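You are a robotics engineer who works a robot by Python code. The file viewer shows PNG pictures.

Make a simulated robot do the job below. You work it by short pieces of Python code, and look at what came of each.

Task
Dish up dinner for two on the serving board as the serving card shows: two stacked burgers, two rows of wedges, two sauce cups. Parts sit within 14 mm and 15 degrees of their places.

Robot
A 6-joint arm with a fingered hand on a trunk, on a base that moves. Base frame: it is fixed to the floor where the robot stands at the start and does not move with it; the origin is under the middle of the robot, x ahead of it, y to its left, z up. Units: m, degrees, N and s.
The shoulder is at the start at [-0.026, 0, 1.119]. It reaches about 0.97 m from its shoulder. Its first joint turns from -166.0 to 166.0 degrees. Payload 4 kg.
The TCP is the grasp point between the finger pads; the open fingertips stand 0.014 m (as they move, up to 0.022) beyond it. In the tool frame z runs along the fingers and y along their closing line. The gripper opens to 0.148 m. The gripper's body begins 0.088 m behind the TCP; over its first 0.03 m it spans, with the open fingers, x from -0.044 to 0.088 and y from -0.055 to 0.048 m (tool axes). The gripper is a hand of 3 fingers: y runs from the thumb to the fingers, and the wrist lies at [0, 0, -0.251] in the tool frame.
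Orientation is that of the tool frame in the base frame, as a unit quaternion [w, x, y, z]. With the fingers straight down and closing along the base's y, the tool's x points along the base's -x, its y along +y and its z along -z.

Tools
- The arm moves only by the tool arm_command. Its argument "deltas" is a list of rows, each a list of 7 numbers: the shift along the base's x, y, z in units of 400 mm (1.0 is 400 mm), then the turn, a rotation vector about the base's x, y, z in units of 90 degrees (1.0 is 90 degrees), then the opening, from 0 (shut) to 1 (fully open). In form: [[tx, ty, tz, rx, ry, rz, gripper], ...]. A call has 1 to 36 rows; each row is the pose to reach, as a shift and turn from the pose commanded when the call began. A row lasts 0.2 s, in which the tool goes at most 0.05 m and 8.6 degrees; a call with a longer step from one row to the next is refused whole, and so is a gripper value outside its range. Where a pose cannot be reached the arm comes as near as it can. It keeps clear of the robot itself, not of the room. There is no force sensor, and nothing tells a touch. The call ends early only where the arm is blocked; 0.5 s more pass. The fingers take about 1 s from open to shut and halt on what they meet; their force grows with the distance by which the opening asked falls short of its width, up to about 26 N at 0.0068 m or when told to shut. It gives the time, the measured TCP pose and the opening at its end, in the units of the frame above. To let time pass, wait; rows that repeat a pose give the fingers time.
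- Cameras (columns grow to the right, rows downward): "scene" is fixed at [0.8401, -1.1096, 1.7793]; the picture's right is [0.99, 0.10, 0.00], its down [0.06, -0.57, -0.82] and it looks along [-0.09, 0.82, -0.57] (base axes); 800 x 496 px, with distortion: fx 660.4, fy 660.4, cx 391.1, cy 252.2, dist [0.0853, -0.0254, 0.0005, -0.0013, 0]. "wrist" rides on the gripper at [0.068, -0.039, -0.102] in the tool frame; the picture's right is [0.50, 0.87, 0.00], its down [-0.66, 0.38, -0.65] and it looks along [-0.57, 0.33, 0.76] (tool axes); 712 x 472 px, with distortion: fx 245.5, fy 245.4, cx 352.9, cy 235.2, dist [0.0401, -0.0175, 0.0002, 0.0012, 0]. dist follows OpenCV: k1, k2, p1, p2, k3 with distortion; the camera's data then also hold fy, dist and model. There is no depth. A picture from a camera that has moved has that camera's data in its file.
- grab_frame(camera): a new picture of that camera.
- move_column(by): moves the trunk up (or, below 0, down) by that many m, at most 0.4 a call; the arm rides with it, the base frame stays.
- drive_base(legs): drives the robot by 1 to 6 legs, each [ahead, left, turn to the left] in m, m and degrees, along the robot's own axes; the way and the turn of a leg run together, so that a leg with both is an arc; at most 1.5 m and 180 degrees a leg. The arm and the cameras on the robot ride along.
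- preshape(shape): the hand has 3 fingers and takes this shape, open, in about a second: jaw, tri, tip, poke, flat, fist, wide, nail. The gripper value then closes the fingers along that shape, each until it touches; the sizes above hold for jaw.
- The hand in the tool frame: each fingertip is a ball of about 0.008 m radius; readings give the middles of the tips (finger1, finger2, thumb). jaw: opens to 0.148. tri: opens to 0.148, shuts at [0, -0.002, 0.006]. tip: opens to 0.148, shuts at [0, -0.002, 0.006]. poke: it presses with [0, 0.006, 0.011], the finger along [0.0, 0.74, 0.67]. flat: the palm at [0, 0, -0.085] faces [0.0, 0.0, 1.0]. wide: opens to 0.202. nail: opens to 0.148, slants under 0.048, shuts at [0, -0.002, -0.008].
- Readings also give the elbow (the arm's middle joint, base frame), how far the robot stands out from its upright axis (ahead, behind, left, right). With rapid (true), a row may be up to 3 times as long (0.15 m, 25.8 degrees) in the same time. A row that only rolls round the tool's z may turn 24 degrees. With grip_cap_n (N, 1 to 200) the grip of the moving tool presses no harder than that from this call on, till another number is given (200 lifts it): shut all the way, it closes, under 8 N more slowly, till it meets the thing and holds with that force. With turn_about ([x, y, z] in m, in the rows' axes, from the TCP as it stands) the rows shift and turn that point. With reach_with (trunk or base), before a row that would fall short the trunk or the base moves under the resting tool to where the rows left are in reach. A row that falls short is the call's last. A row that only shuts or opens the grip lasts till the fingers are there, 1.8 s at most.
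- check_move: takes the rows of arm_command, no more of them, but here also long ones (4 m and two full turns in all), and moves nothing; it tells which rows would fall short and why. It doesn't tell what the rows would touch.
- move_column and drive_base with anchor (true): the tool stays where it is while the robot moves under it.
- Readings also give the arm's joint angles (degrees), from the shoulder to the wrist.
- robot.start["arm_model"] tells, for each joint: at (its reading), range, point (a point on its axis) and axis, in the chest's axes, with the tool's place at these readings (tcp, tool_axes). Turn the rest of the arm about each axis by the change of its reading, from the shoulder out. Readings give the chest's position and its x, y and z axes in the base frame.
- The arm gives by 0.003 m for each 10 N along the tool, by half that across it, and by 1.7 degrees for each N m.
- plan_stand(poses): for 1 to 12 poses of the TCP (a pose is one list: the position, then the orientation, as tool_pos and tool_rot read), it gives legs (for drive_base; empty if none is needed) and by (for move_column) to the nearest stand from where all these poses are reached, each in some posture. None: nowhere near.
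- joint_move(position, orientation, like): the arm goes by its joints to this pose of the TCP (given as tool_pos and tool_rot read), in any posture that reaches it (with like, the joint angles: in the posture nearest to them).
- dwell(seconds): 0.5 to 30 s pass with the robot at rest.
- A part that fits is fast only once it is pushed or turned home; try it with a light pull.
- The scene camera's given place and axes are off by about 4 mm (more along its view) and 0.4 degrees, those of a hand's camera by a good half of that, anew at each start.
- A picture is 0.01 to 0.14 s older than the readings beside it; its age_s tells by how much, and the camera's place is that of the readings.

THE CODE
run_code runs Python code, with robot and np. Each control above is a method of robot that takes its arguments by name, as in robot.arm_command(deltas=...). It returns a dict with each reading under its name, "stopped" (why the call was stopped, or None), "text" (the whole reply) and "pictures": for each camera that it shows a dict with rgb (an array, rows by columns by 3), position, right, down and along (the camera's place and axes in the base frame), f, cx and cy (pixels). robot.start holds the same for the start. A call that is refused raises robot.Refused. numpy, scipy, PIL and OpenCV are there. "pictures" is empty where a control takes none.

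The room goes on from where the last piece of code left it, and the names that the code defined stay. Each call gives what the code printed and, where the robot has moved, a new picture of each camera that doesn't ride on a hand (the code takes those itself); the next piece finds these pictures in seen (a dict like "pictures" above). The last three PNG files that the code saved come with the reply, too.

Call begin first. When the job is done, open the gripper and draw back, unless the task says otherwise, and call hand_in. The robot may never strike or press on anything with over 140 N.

Request:
begin()

```text
The code runs in /workdir/runs/start0.
time: 0.0
tool_pos: [0.3764, -0.1602, 1.1393]
tool_rot: [0.0, 0.0, 1.0, 0.0]
grip_width: 0.1481
shape: jaw
fingertips: [[0.071, 0.0413, 0.0062], [-0.0709, 0.0416, 0.0062], [-0.0002, -0.0823, 0.0059]]
joint angles: [23.9, 2.1, 0.0, 102.4, 3.5, 68.2, -115.0]
elbow: [0.0737, -0.0246, 1.4831]
trunk travel left (down, up): [-0.269, 0.048]
robot x, y, heading: [-0.0028, -0.0016, 0.3]
stands out: [0.459, 0.282, 0.34, 0.26]
chest position: [-0.0554, 0.0012, 1.1236]
chest axes: [[0.9904, 0.0, -0.1381], [0.0, 1.0, 0.0], [0.1381, 0.0, 0.9904]]
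at 0 s; pictures: scene
```

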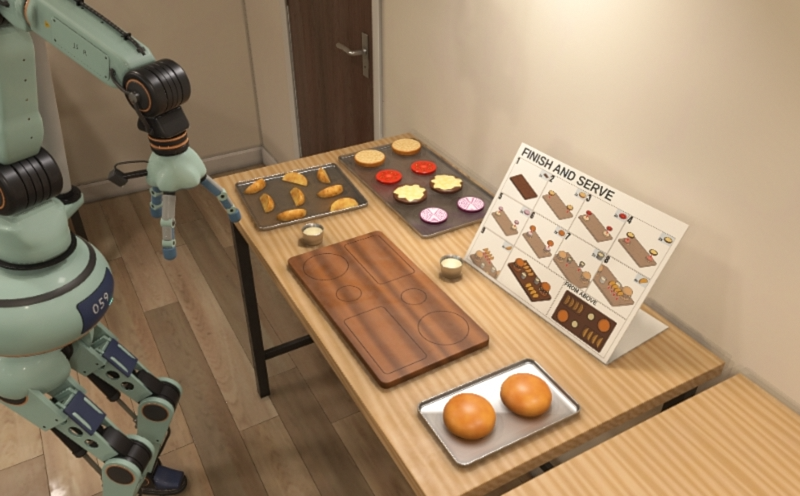

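```python
from PIL import Image
import cv2, time
print(robot.start.keys())
for k,v in robot.start.items():
    if k not in('pictures',): print(k, v)
for k,v in robot.start['pictures'].items():
    print(k,{a:b for a,b in v.items() if a!='rgb'})
r=robot.grab_frame(camera='wrist')
print(r['text'])
w=r['pictures']['wrist']
print({a:b for a,b in w.items() if a!='rgb'})
Image.fromarray(w['rgb']).save('w.png')
s=robot.start['pictures']['scene']
Image.fromarray(s['rgb'][120:380,440:720]).resize((1120,1040),Image.LANCZOS).save('card.png')
```

```text
dict_keys(['stopped', 'text', 'time', 'tool_pos', 'tool_rot', 'grip_width', 'shape', 'fingertips', 'joint angles', 'elbow', 'trunk travel left (down, up)', 'robot x, y, heading', 'stands out', 'chest position', 'chest axes', 'pictures', 'arm_model'])
stopped None
text time: 0.0
tool_pos: [0.3764, -0.1602, 1.1393]
tool_rot: [0.0, 0.0, 1.0, 0.0]
grip_width: 0.1481
shape: jaw
fingertips: [[0.071, 0.0413, 0.0062], [-0.0709, 0.0416, 0.0062], [-0.0002, -0.0823, 0.0059]]
joint angles: [23.9, 2.1, 0.0, 102.4, 3.5, 68.2, -115.0]
elbow: [0.0737, -0.0246, 1.4831]
trunk travel left (down, up): [-0.269, 0.048]
robot x, y, heading: [-0.0028, -0.0016, 0.3]
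stands out: [0.459, 0.282, 0.34, 0.26]
chest position: [-0.0554, 0.0012, 1.1236]
chest axes: [[0.9904, 0.0, -0.1381], [0.0, 1.0, 0.0], [0.1381, 0.0, 0.9904]]
time 0.0
tool_pos [0.3764, -0.1602, 1.1393]
tool_rot [0.0, 0.0, 1.0, 0.0]
grip_width 0.1481
shape jaw
fingertips [[0.071, 0.0413, 0.0062], [-0.0709, 0.0416, 0.0062], [-0.0002, -0.0823, 0.0059]]
joint angles [23.9, 2.1, 0.0, 102.4, 3.5, 68.2, -115.0]
elbow [0.0737, -0.0246, 1.4831]
trunk travel left (down, up) [-0.269, 0.048]
robot x, y, heading [-0.0028, -0.0016, 0.3]
stands out [0.459, 0.282, 0.34, 0.26]
chest position [-0.0554, 0.0012, 1.1236]
chest axes [[0.9904, 0.0, -0.1381], [0.0, 1.0, 0.0], [0.1381, 0.0, 0.9904]]
arm_model {'at': [23.92, 2.06, 0.0, 102.44, 3.46, 68.25, -115.0], 'range': [[-164.0, 164.0], [-84.0, 118.0], [0.0, 0.0], [2.0, 147.0], [-164.0, 164.0], [-115.0, 115.0], [-172.0, 172.0]], 'point': [[0.03, 0.0, -0.1675], [0.03, 0.0, 0.0], [0.0337, -0.0016, 0.1122], [0.077, -0.0209, 0.3728], [0.1836, -0.0681, 0.3819], [0.3916, -0.1604, 0.3231], [0.4013, -0.1604, 0.2538]], 'axis': [[0.0, 0.0, -1.0], [0.4054, 0.9141, 0.0], [0.0, 0.0, 0.0], [0.4054, 0.9141, 0.0], [0.885, -0.3925, -0.2503], [0.4185, 0.9063, 0.0585], [0.1386, -0.0001, -0.9904]], 'slides': [False, False, False, False, False, False, False], 'tcp': [0.4263, -0.1604, 0.0748], 'tool_axes': [[-0.9904, 0.0, -0.1386], [0.0, 1.0, -0.0001], [0.1386, -0.0001, -0.9904]]}
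scene {'position': array([ 0.8401, -1.1096,  1.7793]), 'right': array([0.9946, 0.1037, 0.    ]), 'down': array([ 0.0594, -0.5698, -0.8196]), 'along': array([-0.085 ,  0.8152, -0.5729]), 'f': 660.4, 'cx': 391.1, 'cy': 252.2, 'fy': 660.4, 'dist': array([ 0.0853, -0.0254,  0.0005, -0.0013,  0.    ]), 'model': 'radial', 'age_s': 0.057}
wrist {'position': array([ 0.3072, -0.1999,  1.2404]), 'right': array([-0.5009,  0.8655,  0.0013]), 'down': array([0.6549, 0.3781, 0.6544]), 'along': array([ 0.5659,  0.3287, -0.7561]), 'f': 245.5, 'cx': 352.9, 'cy': 235.2, 'fy': 245.4, 'dist': array([ 0.0401, -0.0175,  0.0002,  0.0012,  0.    ]), 'model': 'radial', 'age_s': 0.018}
taken
{'position': array([ 0.3072, -0.1999,  1.2404]), 'right': array([-0.5009,  0.8655,  0.0013]), 'down': array([0.6549, 0.3781, 0.6544]), 'along': array([ 0.5659,  0.3287, -0.7561]), 'f': 245.5, 'cx': 352.9, 'cy': 235.2, 'fy': 245.4, 'dist': array([ 0.0401, -0.0175,  0.0002,  0.0012,  0.    ]), 'model': 'radial', 'age_s': 0.018}
at 0 s; pictures: w.png, card.png
```

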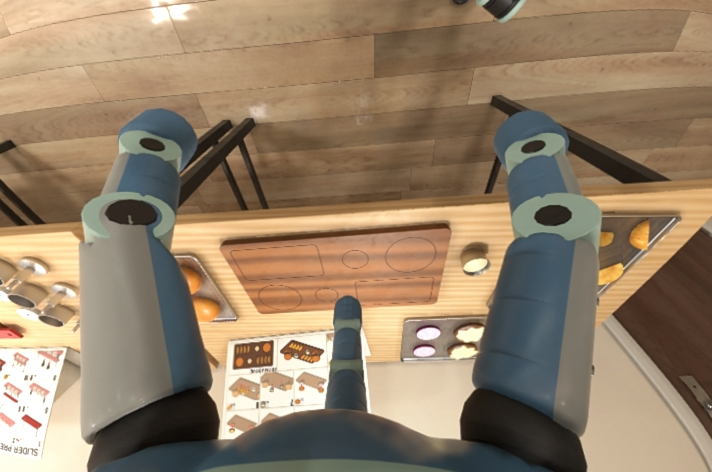

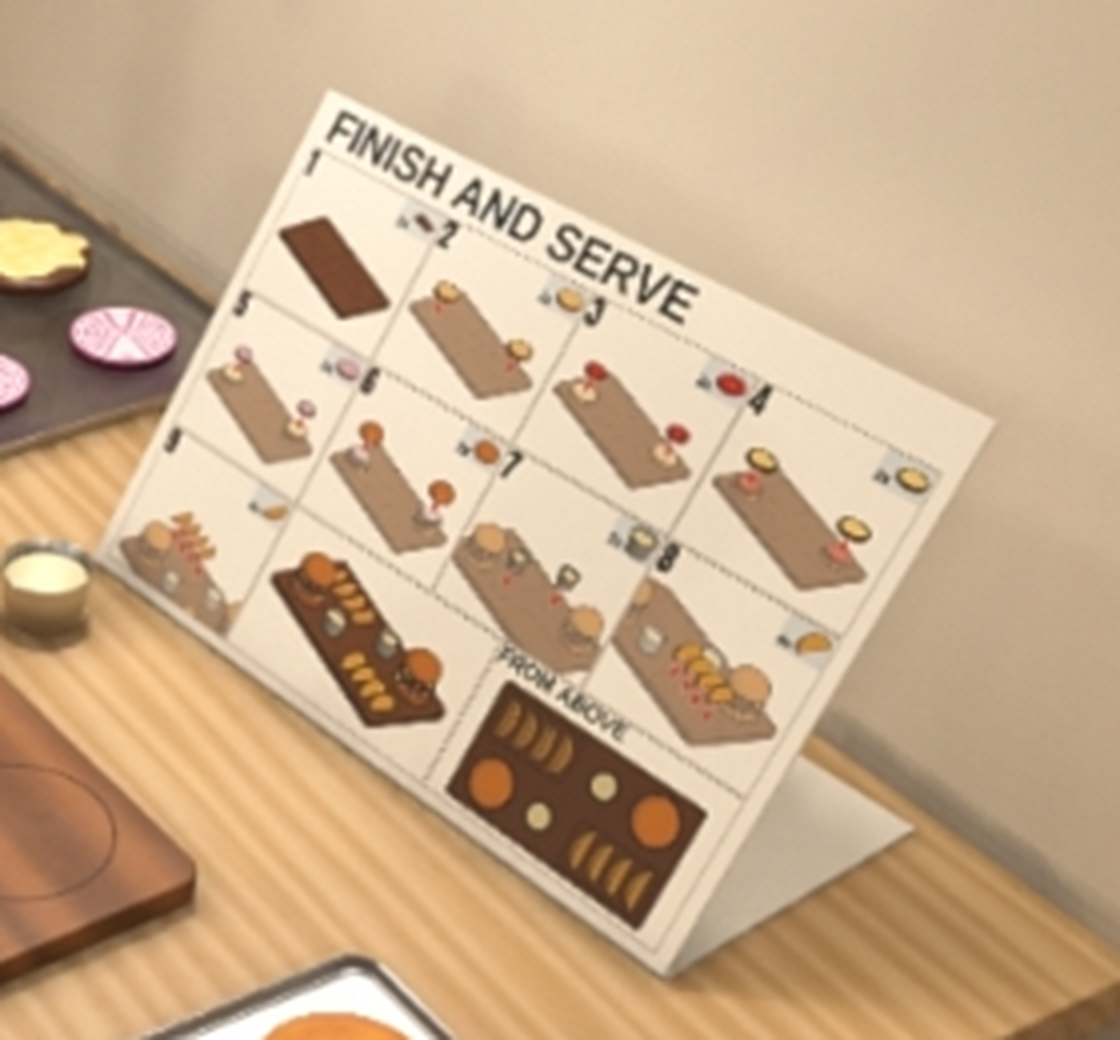

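```python
from scipy.spatial.transform import Rotation as Rot
def Kd(p): return np.array([[p['f'],0,p['cx']],[0,p.get('fy',p['f']),p['cy']],[0,0,1.]]),np.array(p['dist'],float)
def camR(p): return np.array([p['right'],p['down'],p['along']],float)
def ray(p,uv):
    K,d=Kd(p); n=cv2.undistortPointsIter(np.array(uv,float).reshape(-1,1,2),K,d,None,None,(3,50,1e-9)).reshape(-1,2)
    v=np.c_[n,np.ones(len(n))]@camR(p); return v/np.linalg.norm(v,axis=1)[:,None]
def onz(p,uv,z):
    v=ray(p,uv); o=np.array(p['position']); t=(z-o[2])/v[:,2]; return (o+v*t[:,None]).squeeze()
def proj(p,X):
    K,d=Kd(p); X=(np.array(X,float).reshape(-1,3)-p['position'])@camR(p).T
    return cv2.projectPoints(X,np.zeros(3),np.zeros(3),K,d)[0].reshape(-1,2).squeeze()
def tri(obs):
    A=np.zeros((3,3));b=np.zeros(3)
    for p,uv in obs:
        v=ray(p,uv)[0];M=np.eye(3)-np.outer(v,v);A+=M;b+=M@p['position']
    X=np.linalg.solve(A,b)
    return X,[np.round(proj(p,X)-uv,1) for p,uv in obs]
S0=robot.start['pictures']['scene'];W0=w
for a,b in [((288,262),(449,226)),((379,231),(437,302)),((489,339),(259,313)),((385,383),(220,243)),((313,231),(476,266)),((433,215),(428,333)),((471,204),(424,351))]:
    print(tri([(S0,a),(W0,b)]))
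Image.fromarray(S0['rgb'][120:480,200:600]).resize((1400,1260),Image.LANCZOS).save('a.png')
```

```text
(array([0.4708952 , 0.10718013, 0.87607299]), [array([-0.5,  1. ]), array([0.5, 1.3])])
(array([0.66697547, 0.25638008, 0.87878896]), [array([-0.2,  0.9]), array([0.5, 0.9])])
(array([ 0.93061373, -0.12119668,  0.88610355]), [array([-0.6,  1.3]), array([0.3, 1.1])])
(array([ 0.73568177, -0.25716011,  0.87867428]), [array([-2.3,  3. ]), array([1.2, 3.3])])
(array([0.51085902, 0.21144677, 0.89798388]), [array([-0.2,  0.7]), array([0.5, 0.8])])
(array([0.79700184, 0.34028786, 0.88108214]), [array([-0.1,  1.2]), array([0.6, 1.1])])
(array([0.89403417, 0.40812675, 0.87994628]), [array([-0.1,  1.1]), array([0.5, 0.9])])
at 0 s; pictures: a.png
```

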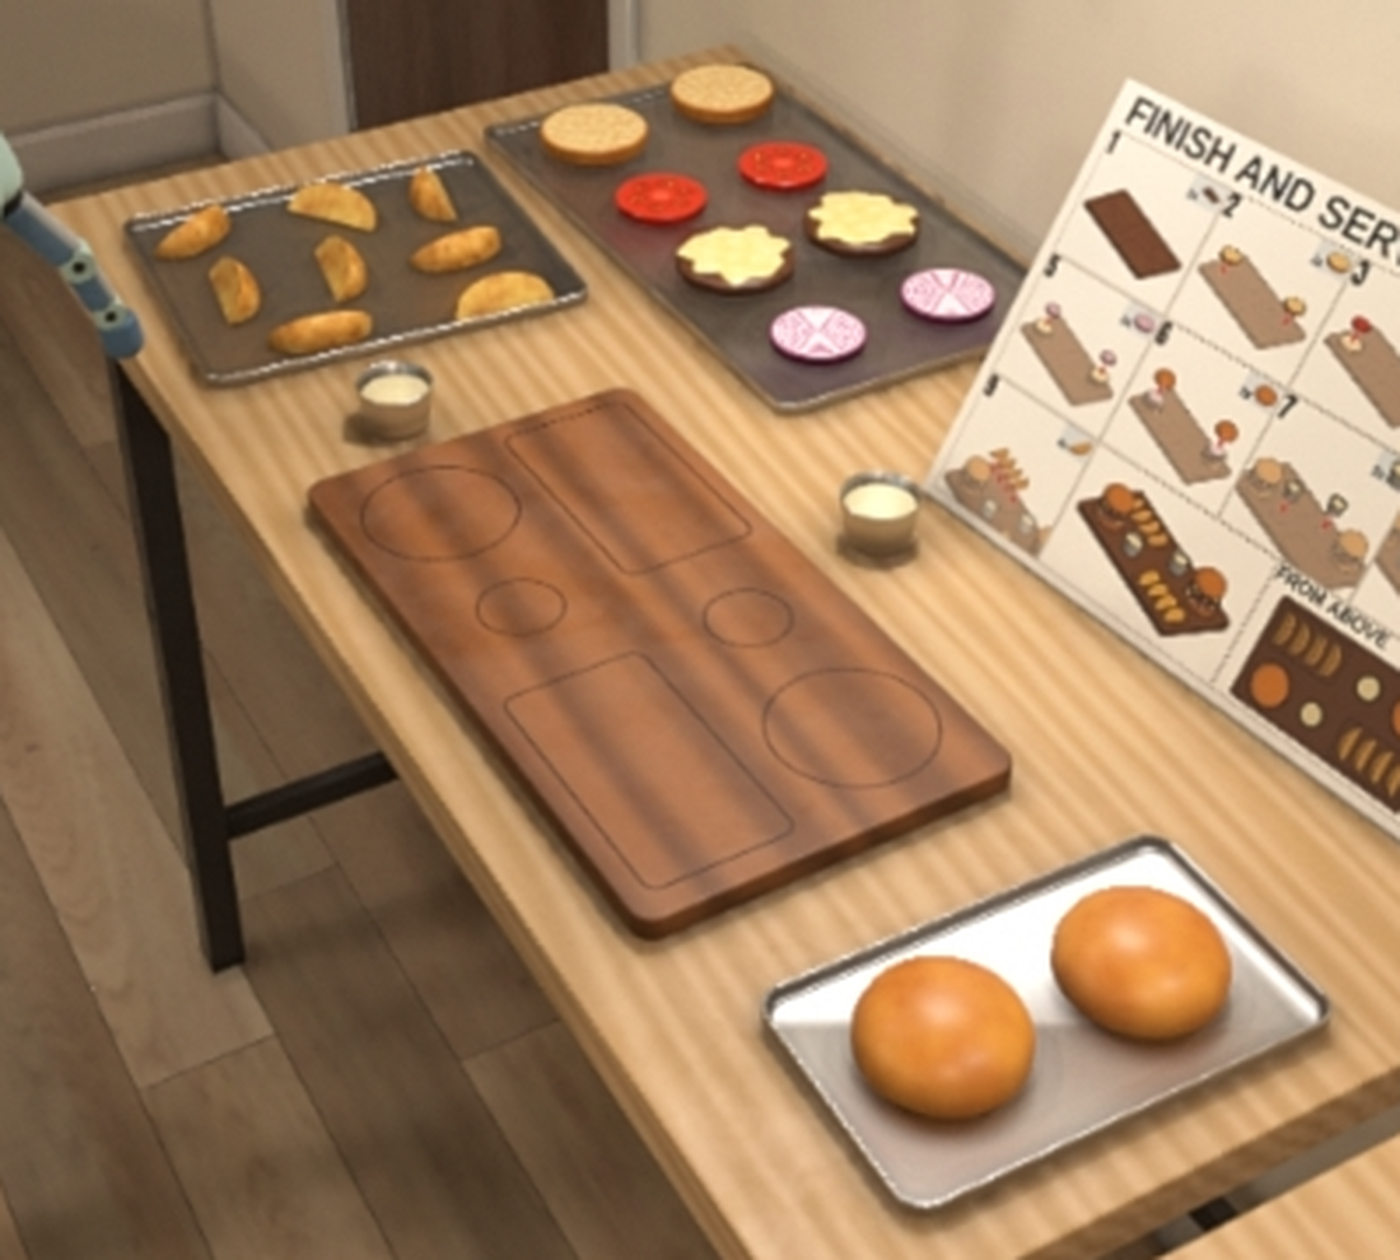

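```python
def zp(u,v): return (200+u/3.5-0.36,120+v/3.5-0.36)
items={'bb1':(594,127,.885),'bb2':(722,88,.885),'t1':(660,197,.875),'t2':(783,163,.875),'p1':(736,255,.88),'p2':(862,220,.88),'o1':(818,332,.875),'o2':(947,293,.875),
'cup1':(394,385,.9),'cup2':(879,497,.9),'top1':(942,1035,.89),'top2':(1141,960,.89),'w1':(195,233,.875),'w2':(333,207,.875),'w3':(432,195,.875),'w4':(235,290,.875),'w5':(341,268,.875),'w6':(457,250,.875),'w7':(320,332,.875),'w8':(505,293,.875),
'B1':(441,512,.878),'B2':(852,728,.878),'C1':(521,607,.878),'C2':(748,617,.878),'tabA':(50,202,.86),'tabB':(735,45,.86),'tabC':(745,1255,.86),'tabD':(1400,1060,.86)}
for k,(u,v,z) in items.items(): print(k,np.round(onz(S0,zp(u,v),z),3))
print(onz(S0,(467,259),.865),onz(S0,(607,363),.865),onz(S0,(668,326),.865),onz(S0,(723,363),.86))
```

```text
bb1 [0.591 0.654 0.885]
bb2 [0.693 0.741 0.885]
t1 [0.658 0.555 0.875]
t2 [0.754 0.625 0.875]
p1 [0.728 0.458 0.88 ]
p2 [0.824 0.524 0.88 ]
o1 [0.798 0.359 0.875]
o2 [0.892 0.425 0.875]
cup1 [0.508 0.217 0.9  ]
cup2 [0.849 0.118 0.9  ]
top1 [ 0.893 -0.32   0.89 ]
top2 [ 0.994 -0.259  0.89 ]
w1 [0.298 0.456 0.875]
w2 [0.397 0.51  0.875]
w3 [0.473 0.539 0.875]
w4 [0.352 0.373 0.875]
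w5 [0.425 0.414 0.875]
w6 [0.509 0.452 0.875]
w7 [0.43  0.32  0.875]
w8 [0.557 0.391 0.875]
B1 [0.562 0.102 0.878]
B2 [ 0.84  -0.084  0.878]
C1 [0.63  0.008 0.878]
C2 [0.772 0.013 0.878]
tabA [0.158 0.519 0.86 ]
tabB [0.693 0.884 0.86 ]
tabC [ 0.805 -0.434  0.86 ]
tabD [ 1.123 -0.283  0.86 ]
[0.8870342  0.18204956 0.865     ] [ 1.15852417 -0.13699994  0.865     ] [ 1.29936464 -0.01305369  0.865     ] [ 1.37943251 -0.10573878  0.86      ]
at 0 s; pictures: none, as the robot has not moved
```

```python
def q2R(q): return Rot.from_quat([q[1],q[2],q[3],q[0]])
def R2q(R): x,y,z,w=R.as_quat(); return [float(w),float(x),float(y),float(z)]
def down(yaw): return Rot.from_euler('z',yaw,degrees=True)*q2R([0,0,1,0])
TH=34.2
nA=np.array([np.cos(np.radians(TH)),np.sin(np.radians(TH)),0]);nB=np.array([-nA[1],nA[0],0]);nZ=np.array([0,0,1.])
def T(a,b,z=0): return a*nA+b*nB+z*nZ
def AB(p): p=np.array(p); return np.stack([p@nA,p@nB,p[...,2]],-1)
P={k:onz(S0,zp(u,v),z) for k,(u,v,z) in items.items()}
for k in P: print(k,np.round(AB(P[k]),3))
for ks in [['bb2'],['bb1'],['bb2','B1'],['bb2','B2'],['bb1','B1'],['B1','B2','top1','top2'],['o2','B1','B2']]:
    r=robot.plan_stand(poses=[list(P[k])+R2q(down(TH)) for k in ks]); print(ks,r['text'])
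im=S0['rgb'].copy()
for z in np.arange(0,1.4,.1):
    u=proj(S0,[0,0,z]); cv2.circle(im,tuple(int(x) for x in u),2,(255,0,0),-1)
    for x in (.1,.2,.3):
        u=proj(S0,[x,0,z]); cv2.circle(im,tuple(int(x) for x in u),1,(255,255,0),-1)
    cv2.putText(im,'%.1f'%z,tuple(int(x) for x in u),0,.3,(255,255,255))
Image.fromarray(im[:,:400]).resize((800,992)).save('a.png')
```

```text
bb1 [0.857 0.209 0.885]
bb2 [0.99  0.223 0.885]
t1 [0.856 0.089 0.875]
t2 [0.975 0.093 0.875]
p1 [ 0.86 -0.03  0.88]
p2 [ 0.976 -0.029  0.88 ]
o1 [ 0.861 -0.151  0.875]
o2 [ 0.977 -0.15   0.875]
cup1 [ 0.542 -0.106  0.9  ]
cup2 [ 0.768 -0.379  0.9  ]
top1 [ 0.559 -0.766  0.89 ]
top2 [ 0.676 -0.773  0.89 ]
w1 [0.503 0.209 0.875]
w2 [0.615 0.199 0.875]
w3 [0.694 0.18  0.875]
w4 [0.501 0.111 0.875]
w5 [0.584 0.104 0.875]
w6 [0.675 0.087 0.875]
w7 [0.536 0.023 0.875]
w8 [0.68  0.01  0.875]
B1 [ 0.522 -0.231  0.878]
B2 [ 0.648 -0.542  0.878]
C1 [ 0.526 -0.347  0.878]
C2 [ 0.645 -0.423  0.878]
tabA [0.423 0.34  0.86 ]
tabB [1.07  0.342 0.86 ]
tabC [ 0.422 -0.811  0.86 ]
tabD [ 0.77  -0.866  0.86 ]
['bb2'] legs: [[0.15, 0.825, 0.0]]
by: 0.0
['bb1'] legs: [[0.225, 0.15, 0.0]]
by: 0.0
['bb2', 'B1'] legs: [[0.45, 0.3, 0.0], [0.0, 0.0, 90.0]]
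by: -0.2
['bb2', 'B2'] legs: [[0.45, 0.225, 0.0], [0.0, 0.0, 60.0]]
by: -0.2
['bb1', 'B1'] legs: [[0.225, 0.15, 0.0]]
by: 0.0
['B1', 'B2', 'top1', 'top2'] legs: [[0.45, -0.15, 0.0]]
by: 0.0
['o2', 'B1', 'B2'] legs: [[0.375, 0.15, 0.0], [0.0, 0.0, 30.0]]
by: -0.2
at 0 s; pictures: scene, a.png
```

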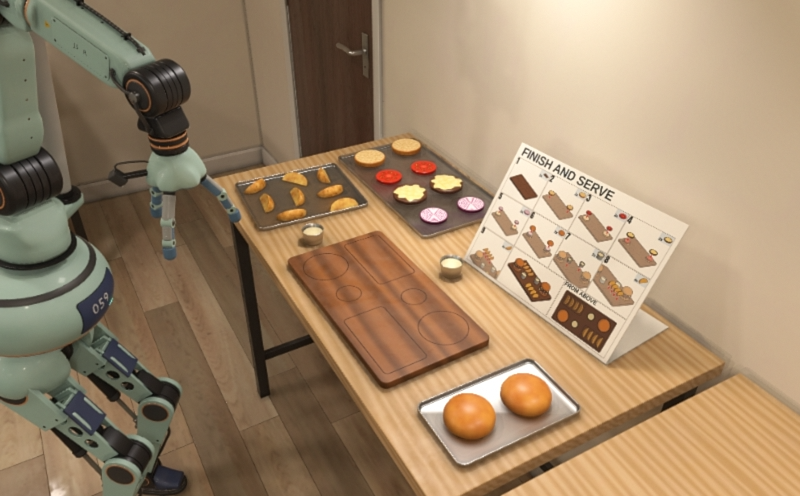

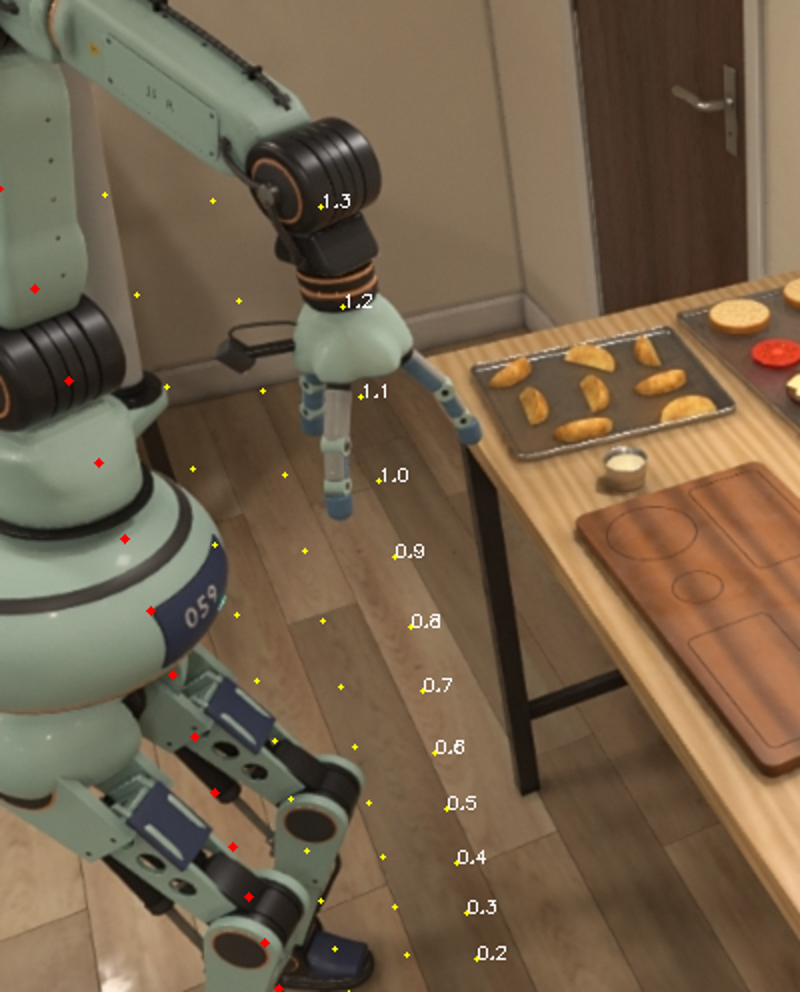

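```python
r=robot.move_column(by=-0.1); print(r['text'])
a=robot.grab_frame(camera='scene')['pictures']['scene']['rgb']
r=robot.move_column(by=-0.1); print(r['text'])
Image.fromarray(a).save('a.png')
```

```text
time: 1.8
tool_pos: [0.3768, -0.1607, 1.0389]
tool_rot: [-0.002, 0.0, 1.0, 0.0]
grip_width: 0.1481
shape: jaw
fingertips: [[0.071, 0.0413, 0.0062], [-0.0709, 0.0416, 0.0062], [-0.0002, -0.0823, 0.0059]]
joint angles: [24.2, 1.1, 0.0, 100.0, 4.7, 69.2, -115.5]
elbow: [0.0764, -0.0179, 1.379]
trunk travel left (down, up): [-0.169, 0.148]
robot x, y, heading: [-0.0028, -0.0016, 0.3]
stands out: [0.459, 0.314, 0.34, 0.26]
chest position: [-0.0679, -0.0003, 1.0255]
chest axes: [[0.9819, 0.0, -0.1893], [0.0, 1.0, 0.0], [0.1893, 0.0, 0.9819]]
time: 3.6
tool_pos: [0.376, -0.1613, 0.9384]
tool_rot: [-0.002, 0.0, 1.0, 0.0]
grip_width: 0.1481
shape: jaw
fingertips: [[0.071, 0.0413, 0.0062], [-0.0709, 0.0416, 0.0062], [-0.0002, -0.0823, 0.0059]]
joint angles: [26.0, -2.8, 0.0, 101.9, 6.1, 69.3, -117.6]
elbow: [0.0759, -0.0069, 1.2756]
trunk travel left (down, up): [-0.069, 0.248]
robot x, y, heading: [-0.0028, -0.0016, 0.3]
stands out: [0.459, 0.316, 0.339, 0.26]
chest position: [-0.0557, -0.0, 0.9226]
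chest axes: [[0.9735, 0.0, -0.2288], [0.0, 1.0, 0.0001], [0.2288, -0.0001, 0.9735]]
at 4 s; pictures: scene, a.png
```

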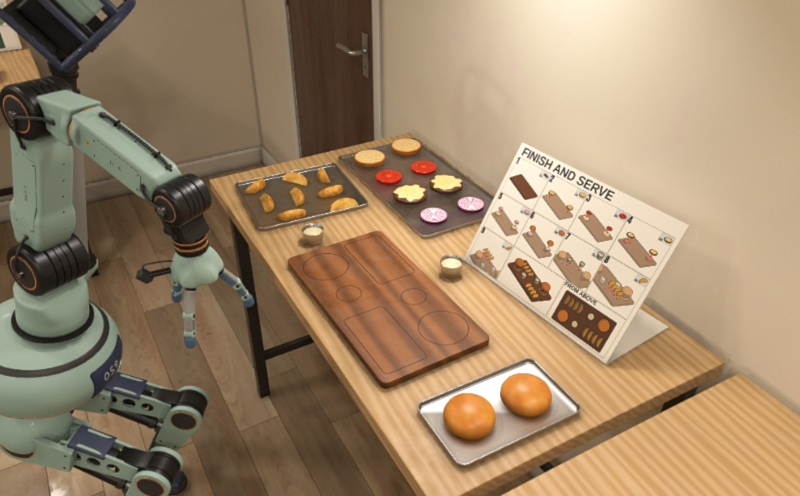

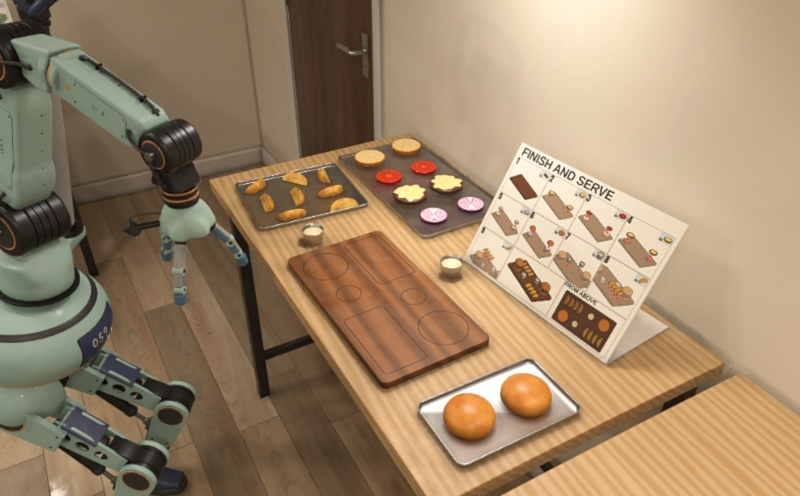

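```python
r=robot.move_column(by=0.23); print(r['text'])
ST=r
def rowto(p,R,p0,R0,g):
    return list((np.array(p)-p0)/0.4)+list((R*R0.inv()).as_rotvec(degrees=True)/90)+[g]
p0=np.array(r['tool_pos']);R0=q2R(r['tool_rot'])
for x in (.66,.68,.69,.70,.71,.72,.74):
    c=robot.check_move(deltas=[rowto([x,0,.88],down(0),p0,R0,1)]); print(x,c['text'])
print(c.keys())
m=robot.start['arm_model'];pt=np.array(m['point'])
print(np.linalg.norm(pt[3]-pt[1]),np.linalg.norm(pt[5]-pt[3]),np.linalg.norm(m['tcp']-pt[5]))
```

```text
time: 6.9
tool_pos: [0.375, -0.1603, 1.1678]
tool_rot: [0.0, 0.0, 1.0, 0.001]
grip_width: 0.1481
shape: jaw
fingertips: [[0.071, 0.0413, 0.0062], [-0.0709, 0.0416, 0.0062], [-0.0002, -0.0823, 0.0059]]
joint angles: [23.9, 2.6, 0.0, 104.6, 2.6, 67.5, -114.7]
elbow: [0.0708, -0.0235, 1.5182]
trunk travel left (down, up): [-0.299, 0.018]
robot x, y, heading: [-0.003, -0.0016, 0.3]
stands out: [0.457, 0.26, 0.34, 0.26]
chest position: [-0.0467, -0.0004, 1.1536]
chest axes: [[0.9949, 0.0, -0.1012], [0.0, 1.0, -0.0001], [0.1012, 0.0001, 0.9949]]
0.66 every row is in reach
fingertips at the last pose, as now bent (base frame): [[0.591, 0.041, 0.875], [0.733, 0.041, 0.875], [0.662, -0.082, 0.875]]
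0.68 every row is in reach
fingertips at the last pose, as now bent (base frame): [[0.611, 0.041, 0.875], [0.753, 0.041, 0.875], [0.682, -0.082, 0.875]]
0.69 every row is in reach
fingertips at the last pose, as now bent (base frame): [[0.621, 0.041, 0.875], [0.763, 0.041, 0.875], [0.692, -0.082, 0.875]]
0.7 every row is in reach
fingertips at the last pose, as now bent (base frame): [[0.631, 0.041, 0.875], [0.773, 0.041, 0.875], [0.702, -0.082, 0.875]]
0.71 would fall short: row 1 (row 1: the arm is stretched; short by 0.004 m and 0.0 degrees; no clear posture reaches the last pose from here; it does with the base 0.1 m ahead and 0.0 to the left; it does with the tool turned by [0.0, -15.0, 0.0] degrees about the base axes; with reach_with the robot looks for a place from which the rows are in reach)
fingertips at the last pose, as now bent (base frame): [[0.641, 0.041, 0.875], [0.783, 0.041, 0.875], [0.712, -0.082, 0.875]]
0.72 would fall short: row 1 (row 1: the arm is stretched; short by 0.018 m and 0.0 degrees; no clear posture reaches the last pose from here; it does with the base 0.1 m ahead and 0.0 to the left; it does with the tool turned by [0.0, -15.0, 0.0] degrees about the base axes; with reach_with the robot looks for a place from which the rows are in reach)
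fingertips at the last pose, as now bent (base frame): [[0.651, 0.041, 0.875], [0.793, 0.041, 0.875], [0.722, -0.082, 0.875]]
0.74 would fall short: row 1 (row 1: the arm is stretched; short by 0.044 m and 0.0 degrees; no clear posture reaches the last pose from here; it does with the base 0.1 m ahead and 0.0 to the left; it does with the tool turned by [0.0, -30.0, 0.0] degrees about the base axes; with reach_with the robot looks for a place from which the rows are in reach)
fingertips at the last pose, as now bent (base frame): [[0.671, 0.041, 0.875], [0.813, 0.041, 0.875], [0.742, -0.082, 0.875]]
dict_keys(['stopped', 'text', 'would fall short', 'fingertips at the last pose, as now bent (base frame)', 'pictures'])
0.37633183495420636 0.3477118059542989 0.2507129434233502
at 7 s; pictures: scene
```

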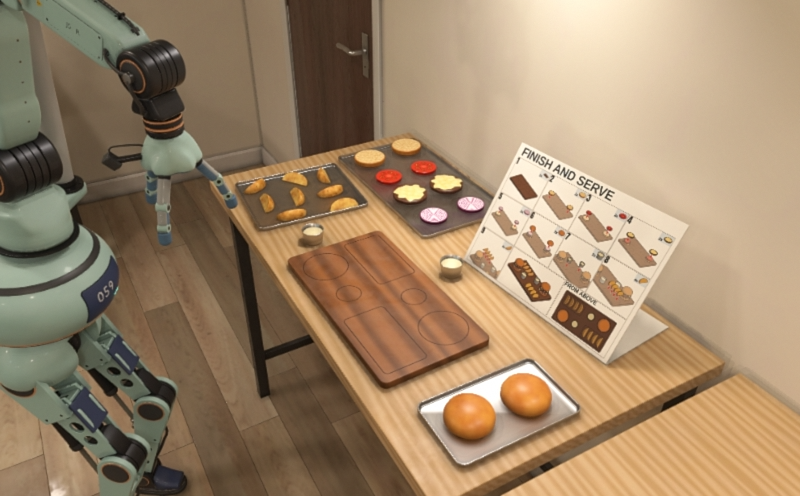

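```python
from scipy.spatial.transform import Slerp
G=1.0
def upd(r):
    global ST
    if 'tool_pos' in r: ST=r
    if r.get('stopped'): print('STOPPED:',r['stopped'])
    return r
def cur(): return np.array(ST['tool_pos']),q2R(ST['tool_rot'])
def info():
    p,R=cur(); x,y,h=ST['robot x, y, heading']
    print('t',ST['time'],'tcpAB',np.round(AB(p),4),'rot',np.round((R*down(TH).inv()).as_euler('xyz',degrees=True),1),'w',ST['grip_width'],'J',ST['joint angles'],'base',np.round(AB([x,y,0])[:2],3),round(h-TH,1))
def mkrows(wps,step=0.04,astep=7.,g0=None):
    p0,R0=cur(); rows=[]; p,R=p0,R0; g=G if g0 is None else g0
    for wp in wps:
        p1=p if wp[0] is None else np.array(wp[0],float); R1=R if wp[1] is None else wp[1]; g1=g if len(wp)<3 or wp[2] is None else wp[2]
        st=wp[3] if len(wp)>3 else step
        n=int(max(1,np.ceil(np.linalg.norm(p1-p)/st),np.ceil(np.degrees((R1*R.inv()).magnitude())/astep)))
        sl=Slerp([0,1],Rot.concatenate([R,R1]))
        for i in range(1,n+1):
            t=i/n; rows.append((p+(p1-p)*t,sl(t),g+(g1-g)*t))
        p,R,g=p1,R1,g1
    return rows
def run(rows,check=True,**kw):
    global G
    while rows:
        ch,rows=rows[:36],rows[36:]
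        p0,R0=cur(); d=[[float(x) for x in rowto(p,R,p0,R0,g)] for p,R,g in ch]
        if check:
            c=robot.check_move(deltas=d)
            if c.get('would fall short'): raise RuntimeError(c['text'])
        r=upd(robot.arm_command(deltas=d,**kw)); G=ch[-1][2]
        if r.get('stopped'): info(); raise RuntimeError('stopped')
    return r
def go(p=None,R=None,g=None,step=0.04,astep=7.,**kw): return run(mkrows([(p,R,g)],step,astep),**kw)
def grip(g,n=1,**kw):
    global G
    r=upd(robot.arm_command(deltas=[[0,0,0,0,0,0,float(g)]]*n,**kw)); G=g; return r
def drive(a,b,h=0.,**kw):
    x,y,h0=ST['robot x, y, heading']; d=T(a,b)[:2]-[x,y]; c,s=np.cos(np.radians(h0)),np.sin(np.radians(h0))
    dh=(TH+h-h0+180)%360-180; legs=[]
    if abs(dh)>3:
        legs.append([0,0,float(dh)]); c,s=np.cos(np.radians(h0+dh)),np.sin(np.radians(h0+dh)); dh=0
    if np.linalg.norm(d)>0.004 or not legs: legs.append([float(c*d[0]+s*d[1]),float(-s*d[0]+c*d[1]),float(dh)])
    r=upd(robot.drive_base(legs=legs,**kw)); info(); return r
def snap(cam='wrist'): return robot.grab_frame(camera=cam)['pictures'][cam]
def save(p,name,box=None,k=1,rot=0):
    im=p['rgb'] if isinstance(p,dict) else p
    if box: im=im[box[1]:box[3],box[0]:box[2]]
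    I=Image.fromarray(np.ascontiguousarray(im)); I=I.resize((int(I.width*k),int(I.height*k)),Image.LANCZOS)
    if rot: I=I.rotate(rot,expand=True)
    I.save(name)
r=drive(0.15,-0.35,0); print(r['text'])
W1=snap(); save(W1,'w.png',k=2,rot=180)
```

```text
t 12.5 tcpAB [ 0.5299 -0.5089  1.1685] rot [-0.   0.1 -0.2] w 0.1481 J [23.9, 2.6, 0.0, 104.4, 2.6, 67.6, -114.7] base [ 0.156 -0.347] -0.2
time: 12.5
tool_pos: [0.7243, -0.1231, 1.1685]
tool_rot: [-0.001, -0.292, 0.956, 0.0]
grip_width: 0.1481
shape: jaw
fingertips: [[0.071, 0.0413, 0.0062], [-0.0709, 0.0416, 0.0062], [-0.0002, -0.0823, 0.0059]]
joint angles: [23.9, 2.6, 0.0, 104.4, 2.6, 67.6, -114.7]
elbow: [0.3948, -0.1796, 1.5161]
trunk travel left (down, up): [-0.298, 0.019]
robot x, y, heading: [0.3238, -0.1998, 34.0]
stands out: [0.46, 0.26, 0.339, 0.26]
chest position: [0.2834, -0.2265, 1.1525]
chest axes: [[0.8246, 0.5563, -0.1023], [-0.5592, 0.829, 0.0002], [0.085, 0.0571, 0.9947]]
at 12 s; pictures: scene, w.png
```

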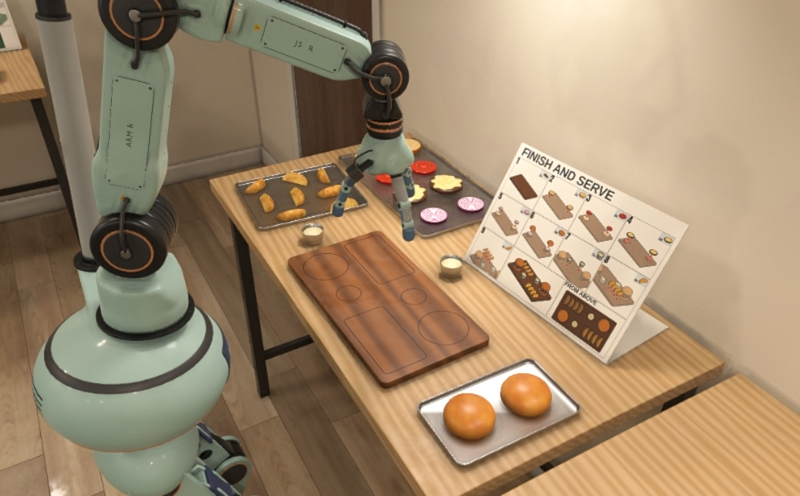

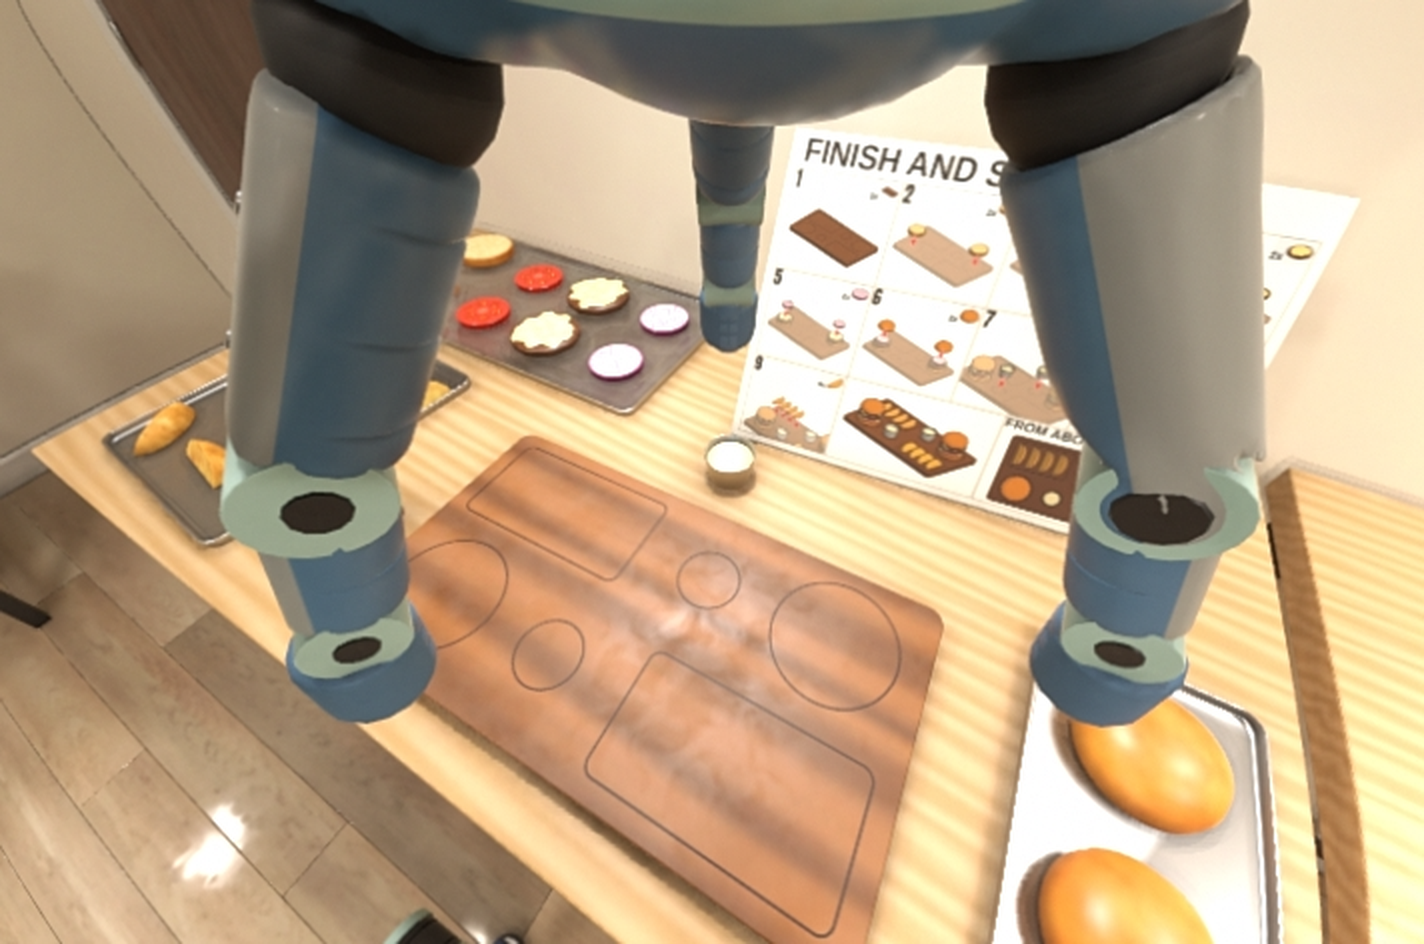

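```python
def un(u,v,k=2): return (711.5-u/k,471.5-v/k)   # from picture rotated 180
c1=tri([(S0,(522.5,142.5)),(W1,un(797,130))]);c2=tri([(S0,(688.5,225)),(W1,un(1358,198))]);c3=tri([(S0,(465,259)),(W1,un(735,435))])
for c in (c1,c2,c3): print(AB(c[0]),c[1])
cn=np.cross(c3[0]-c1[0],c2[0]-c1[0]);cn/=np.linalg.norm(cn);print(AB(cn))
CAMT=np.array([0.068,-0.039,-0.102])
def tips(p,R): return p+R.apply(np.array(ST['fingertips']))
Rv=Rot.from_rotvec(-np.radians(10)*nB)*down(TH-30+5)
for p in [T(0.73,-0.60,0.97)]:
    print(AB(tips(p,Rv)),(tips(p,Rv)-c1[0])@cn, AB(p+Rv.apply(CAMT)))
```

```text
[ 0.96422311 -0.34453239  1.13339319] [array([0.2, 1.3]), array([0.5, 1.8])]
[ 1.01243194 -0.75581041  1.13516032] [array([-0.1,  0.7]), array([-0.2,  0.9])]
[ 0.81049628 -0.37293522  0.88709527] [array([-0.6,  0.8]), array([-0.3,  1. ])]
[-0.8393817  -0.09609126  0.53498116]
[[ 0.68489532 -0.53256359  0.95575118]
 [ 0.81167146 -0.59226123  0.97810524]
 [ 0.69694996 -0.67467365  0.95818137]] [0.15749566 0.06877751 0.16233286] [ 0.63536353 -0.60660796  1.05688655]
at 12 s; pictures: none, as the robot has not moved
```

```python
go(T(0.66,-0.60,1.10),Rv)
go(T(0.72,-0.60,1.02),Rv); info()
Wc1=snap(); save(Wc1,'c1.png',k=2,rot=180)
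go(T(0.73,-0.655,0.95),Rv); info()
Wc2=snap(); save(Wc2,'c2.png',k=2,rot=180)
```

```text
t 15.1 tcpAB [ 0.7222 -0.6     1.0205] rot [  8.6  -5.1 -25.4] w 0.1481 J [25.5, 36.4, 0.0, 77.9, 8.6, 51.7, -95.2] base [ 0.156 -0.347] -0.2
t 16.1 tcpAB [ 0.7288 -0.6565  0.9505] rot [  8.7  -5.1 -25.3] w 0.1481 J [29.6, 46.6, 0.0, 71.1, 10.5, 48.8, -100.8] base [ 0.156 -0.347] -0.2
at 16 s; pictures: scene, c1.png, c2.png
```

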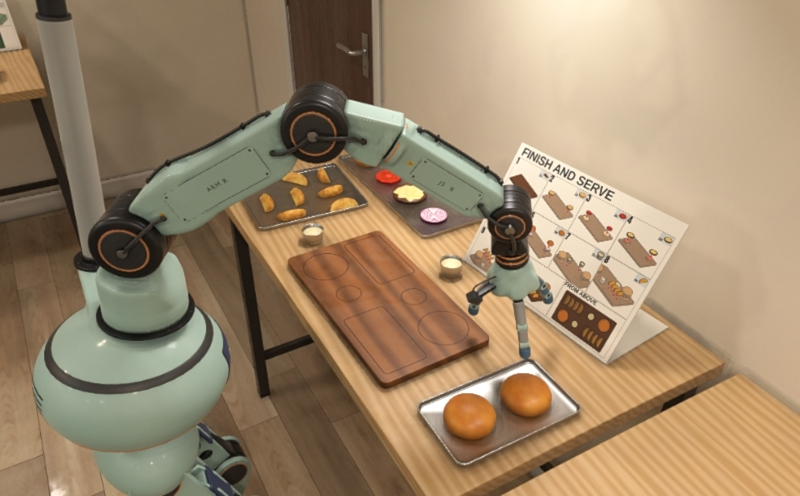

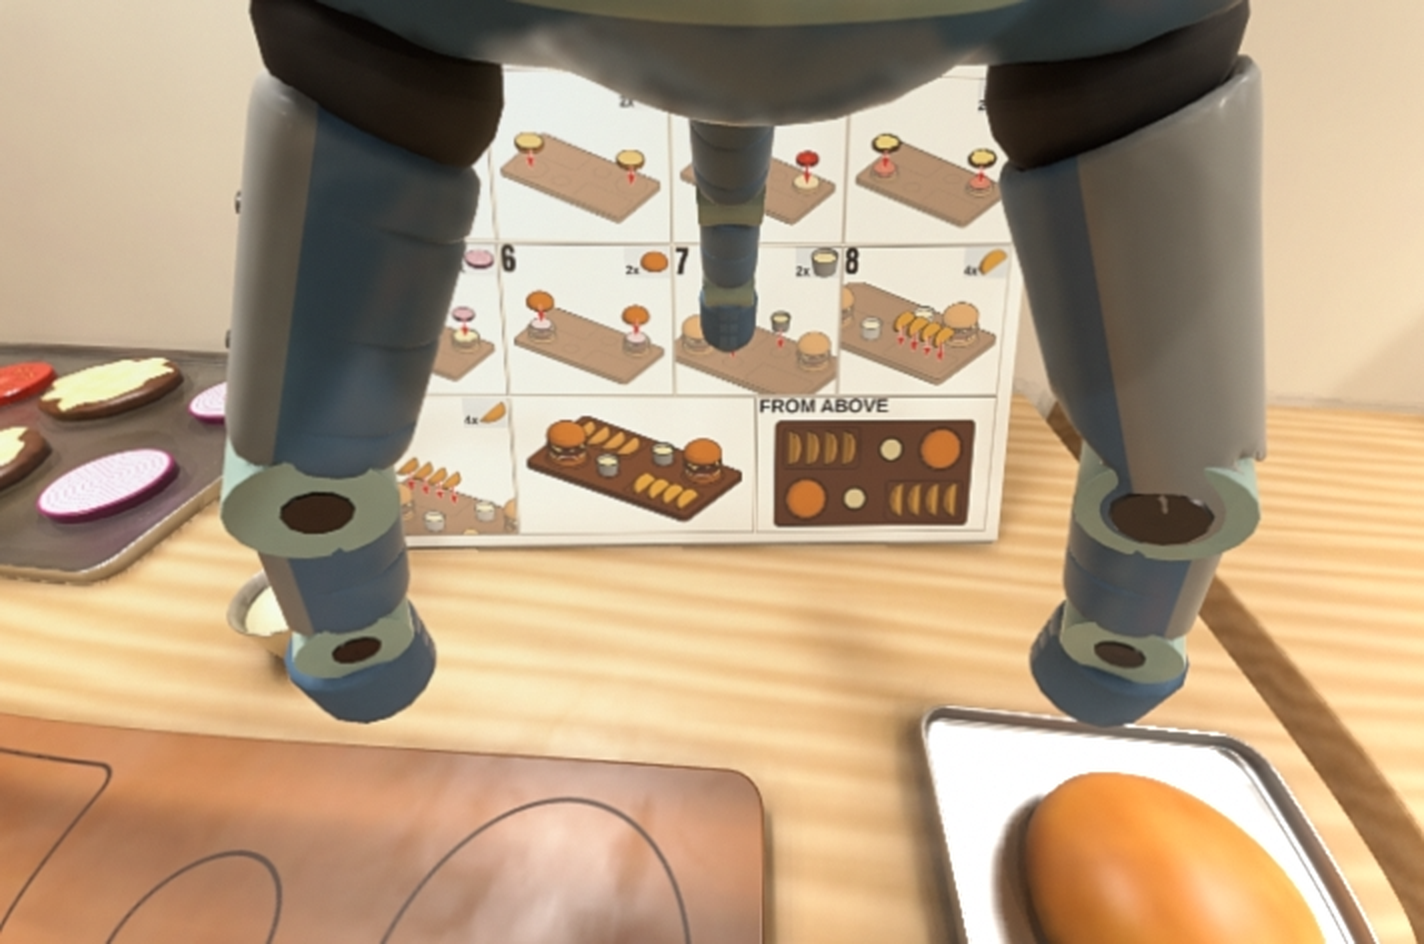

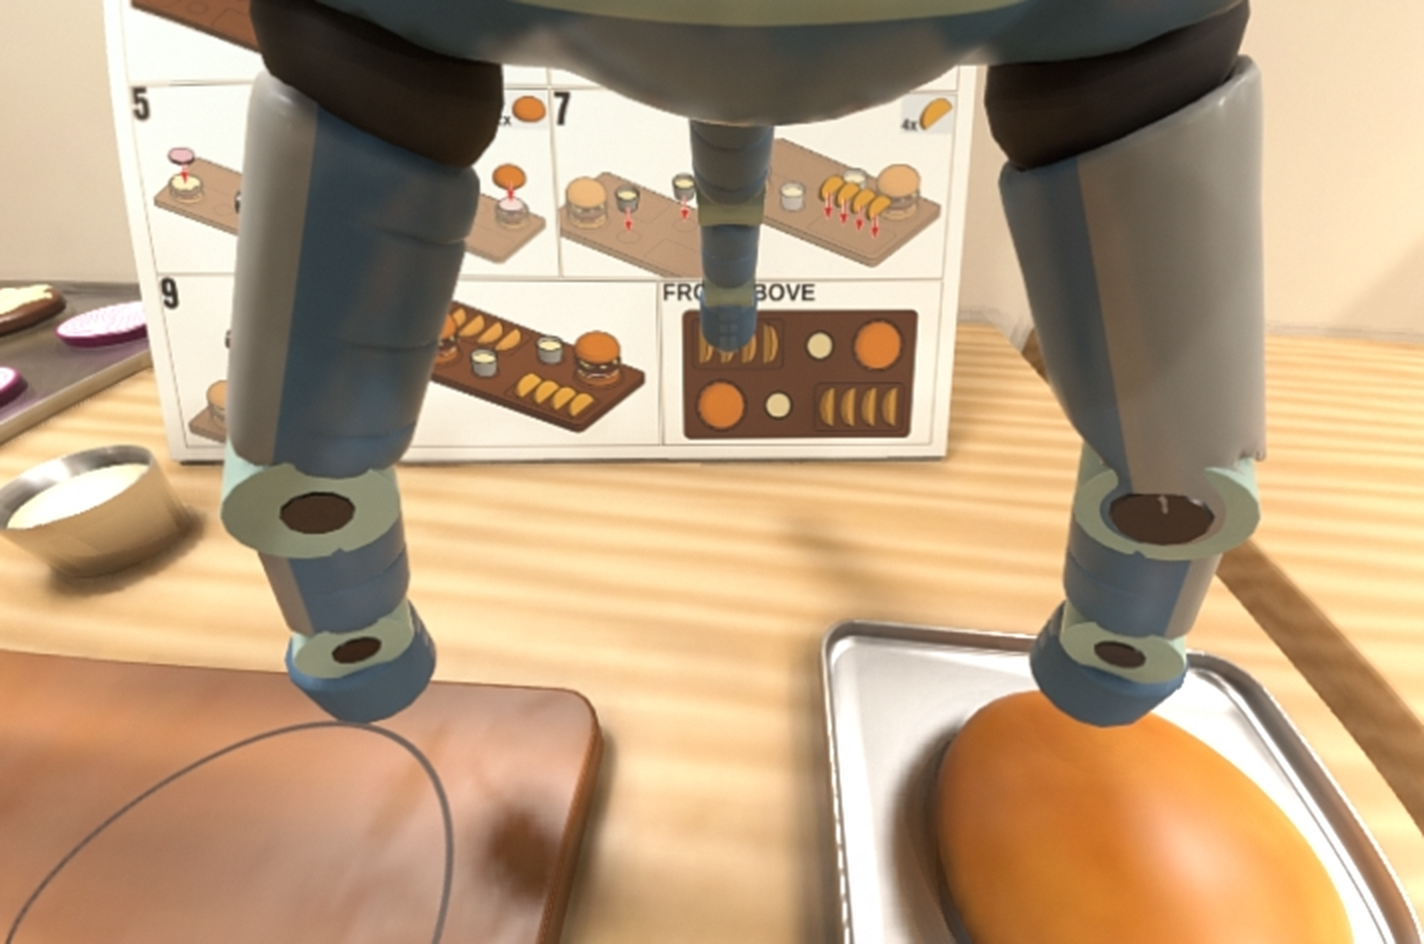

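```python
k1=tri([(Wc1,un(997,541)),(Wc2,un(945,457)),(S0,(607,362.5))]);print(AB(k1[0]),k1[1])
k2=tri([(Wc1,un(941,448)),(Wc2,un(877,344))]);print(AB(k2[0]),k2[1])
k3=tri([(Wc1,un(805,498)),(Wc2,un(720,406))]);print(AB(k3[0]),k3[1])
pts=np.array([c1[0],c2[0],c3[0],k1[0],k2[0],k3[0]]);cc=pts.mean(0);cn=np.linalg.svd(pts-cc)[2][2];cn*=np.sign(cn[2]);print(AB(cn),(pts-cc)@cn)
Rv2=Rot.from_euler('z',5,degrees=True)*Rot.from_rotvec(-np.radians(42)*nB)*down(TH-30)
p=T(0.815,-0.685,0.965)
print(AB(tips(p,Rv2)),(tips(p,Rv2)-cc)@cn, AB(p+Rv2.apply(CAMT)),(p+Rv2.apply(CAMT)-cc)@cn)
```

```text
[ 0.86617662 -0.77340342  0.87400623] [array([0.6, 2.6]), array([-0. ,  2.5]), array([-1.8,  2.6])]
[ 0.88498907 -0.72763769  0.92760247] [array([ 0.2, -0.1]), array([-0.2,  0.2])]
[ 0.86330851 -0.64687727  0.89757576] [array([ 0.1, -0.1]), array([-0.1,  0.1])]
[-0.85184966 -0.11498585  0.51100921] [-0.00373028  0.00339722  0.00462728 -0.00344444  0.00265594 -0.00350572]
[[ 0.78268859 -0.61628781  0.93306668]
 [ 0.87993751 -0.67873984  1.01539584]
 [ 0.79481768 -0.75841225  0.93319662]] [0.07978917 0.04619978 0.08586571] [ 0.68895554 -0.69580159  0.98834781] 0.19702776279249487
at 16 s; pictures: none, as the robot has not moved
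```

```python
go(T(0.74,-0.67,1.0),Rv2)
go(p,Rv2,step=0.02); info()
Wc3=snap(); save(Wc3,'c1.png',k=2,rot=180)
save(Wc3,'c2.png',box=(220,100,520,280),k=5,rot=180)
```

```text
t 18.8 tcpAB [ 0.8155 -0.6842  0.9657] rot [ 38.8 -17.  -30.9] w 0.1481 J [34.4, 49.4, 0.0, 74.3, 62.7, 31.5, -148.3] base [ 0.156 -0.347] -0.2
at 19 s; pictures: scene, c1.png, c2.png
```

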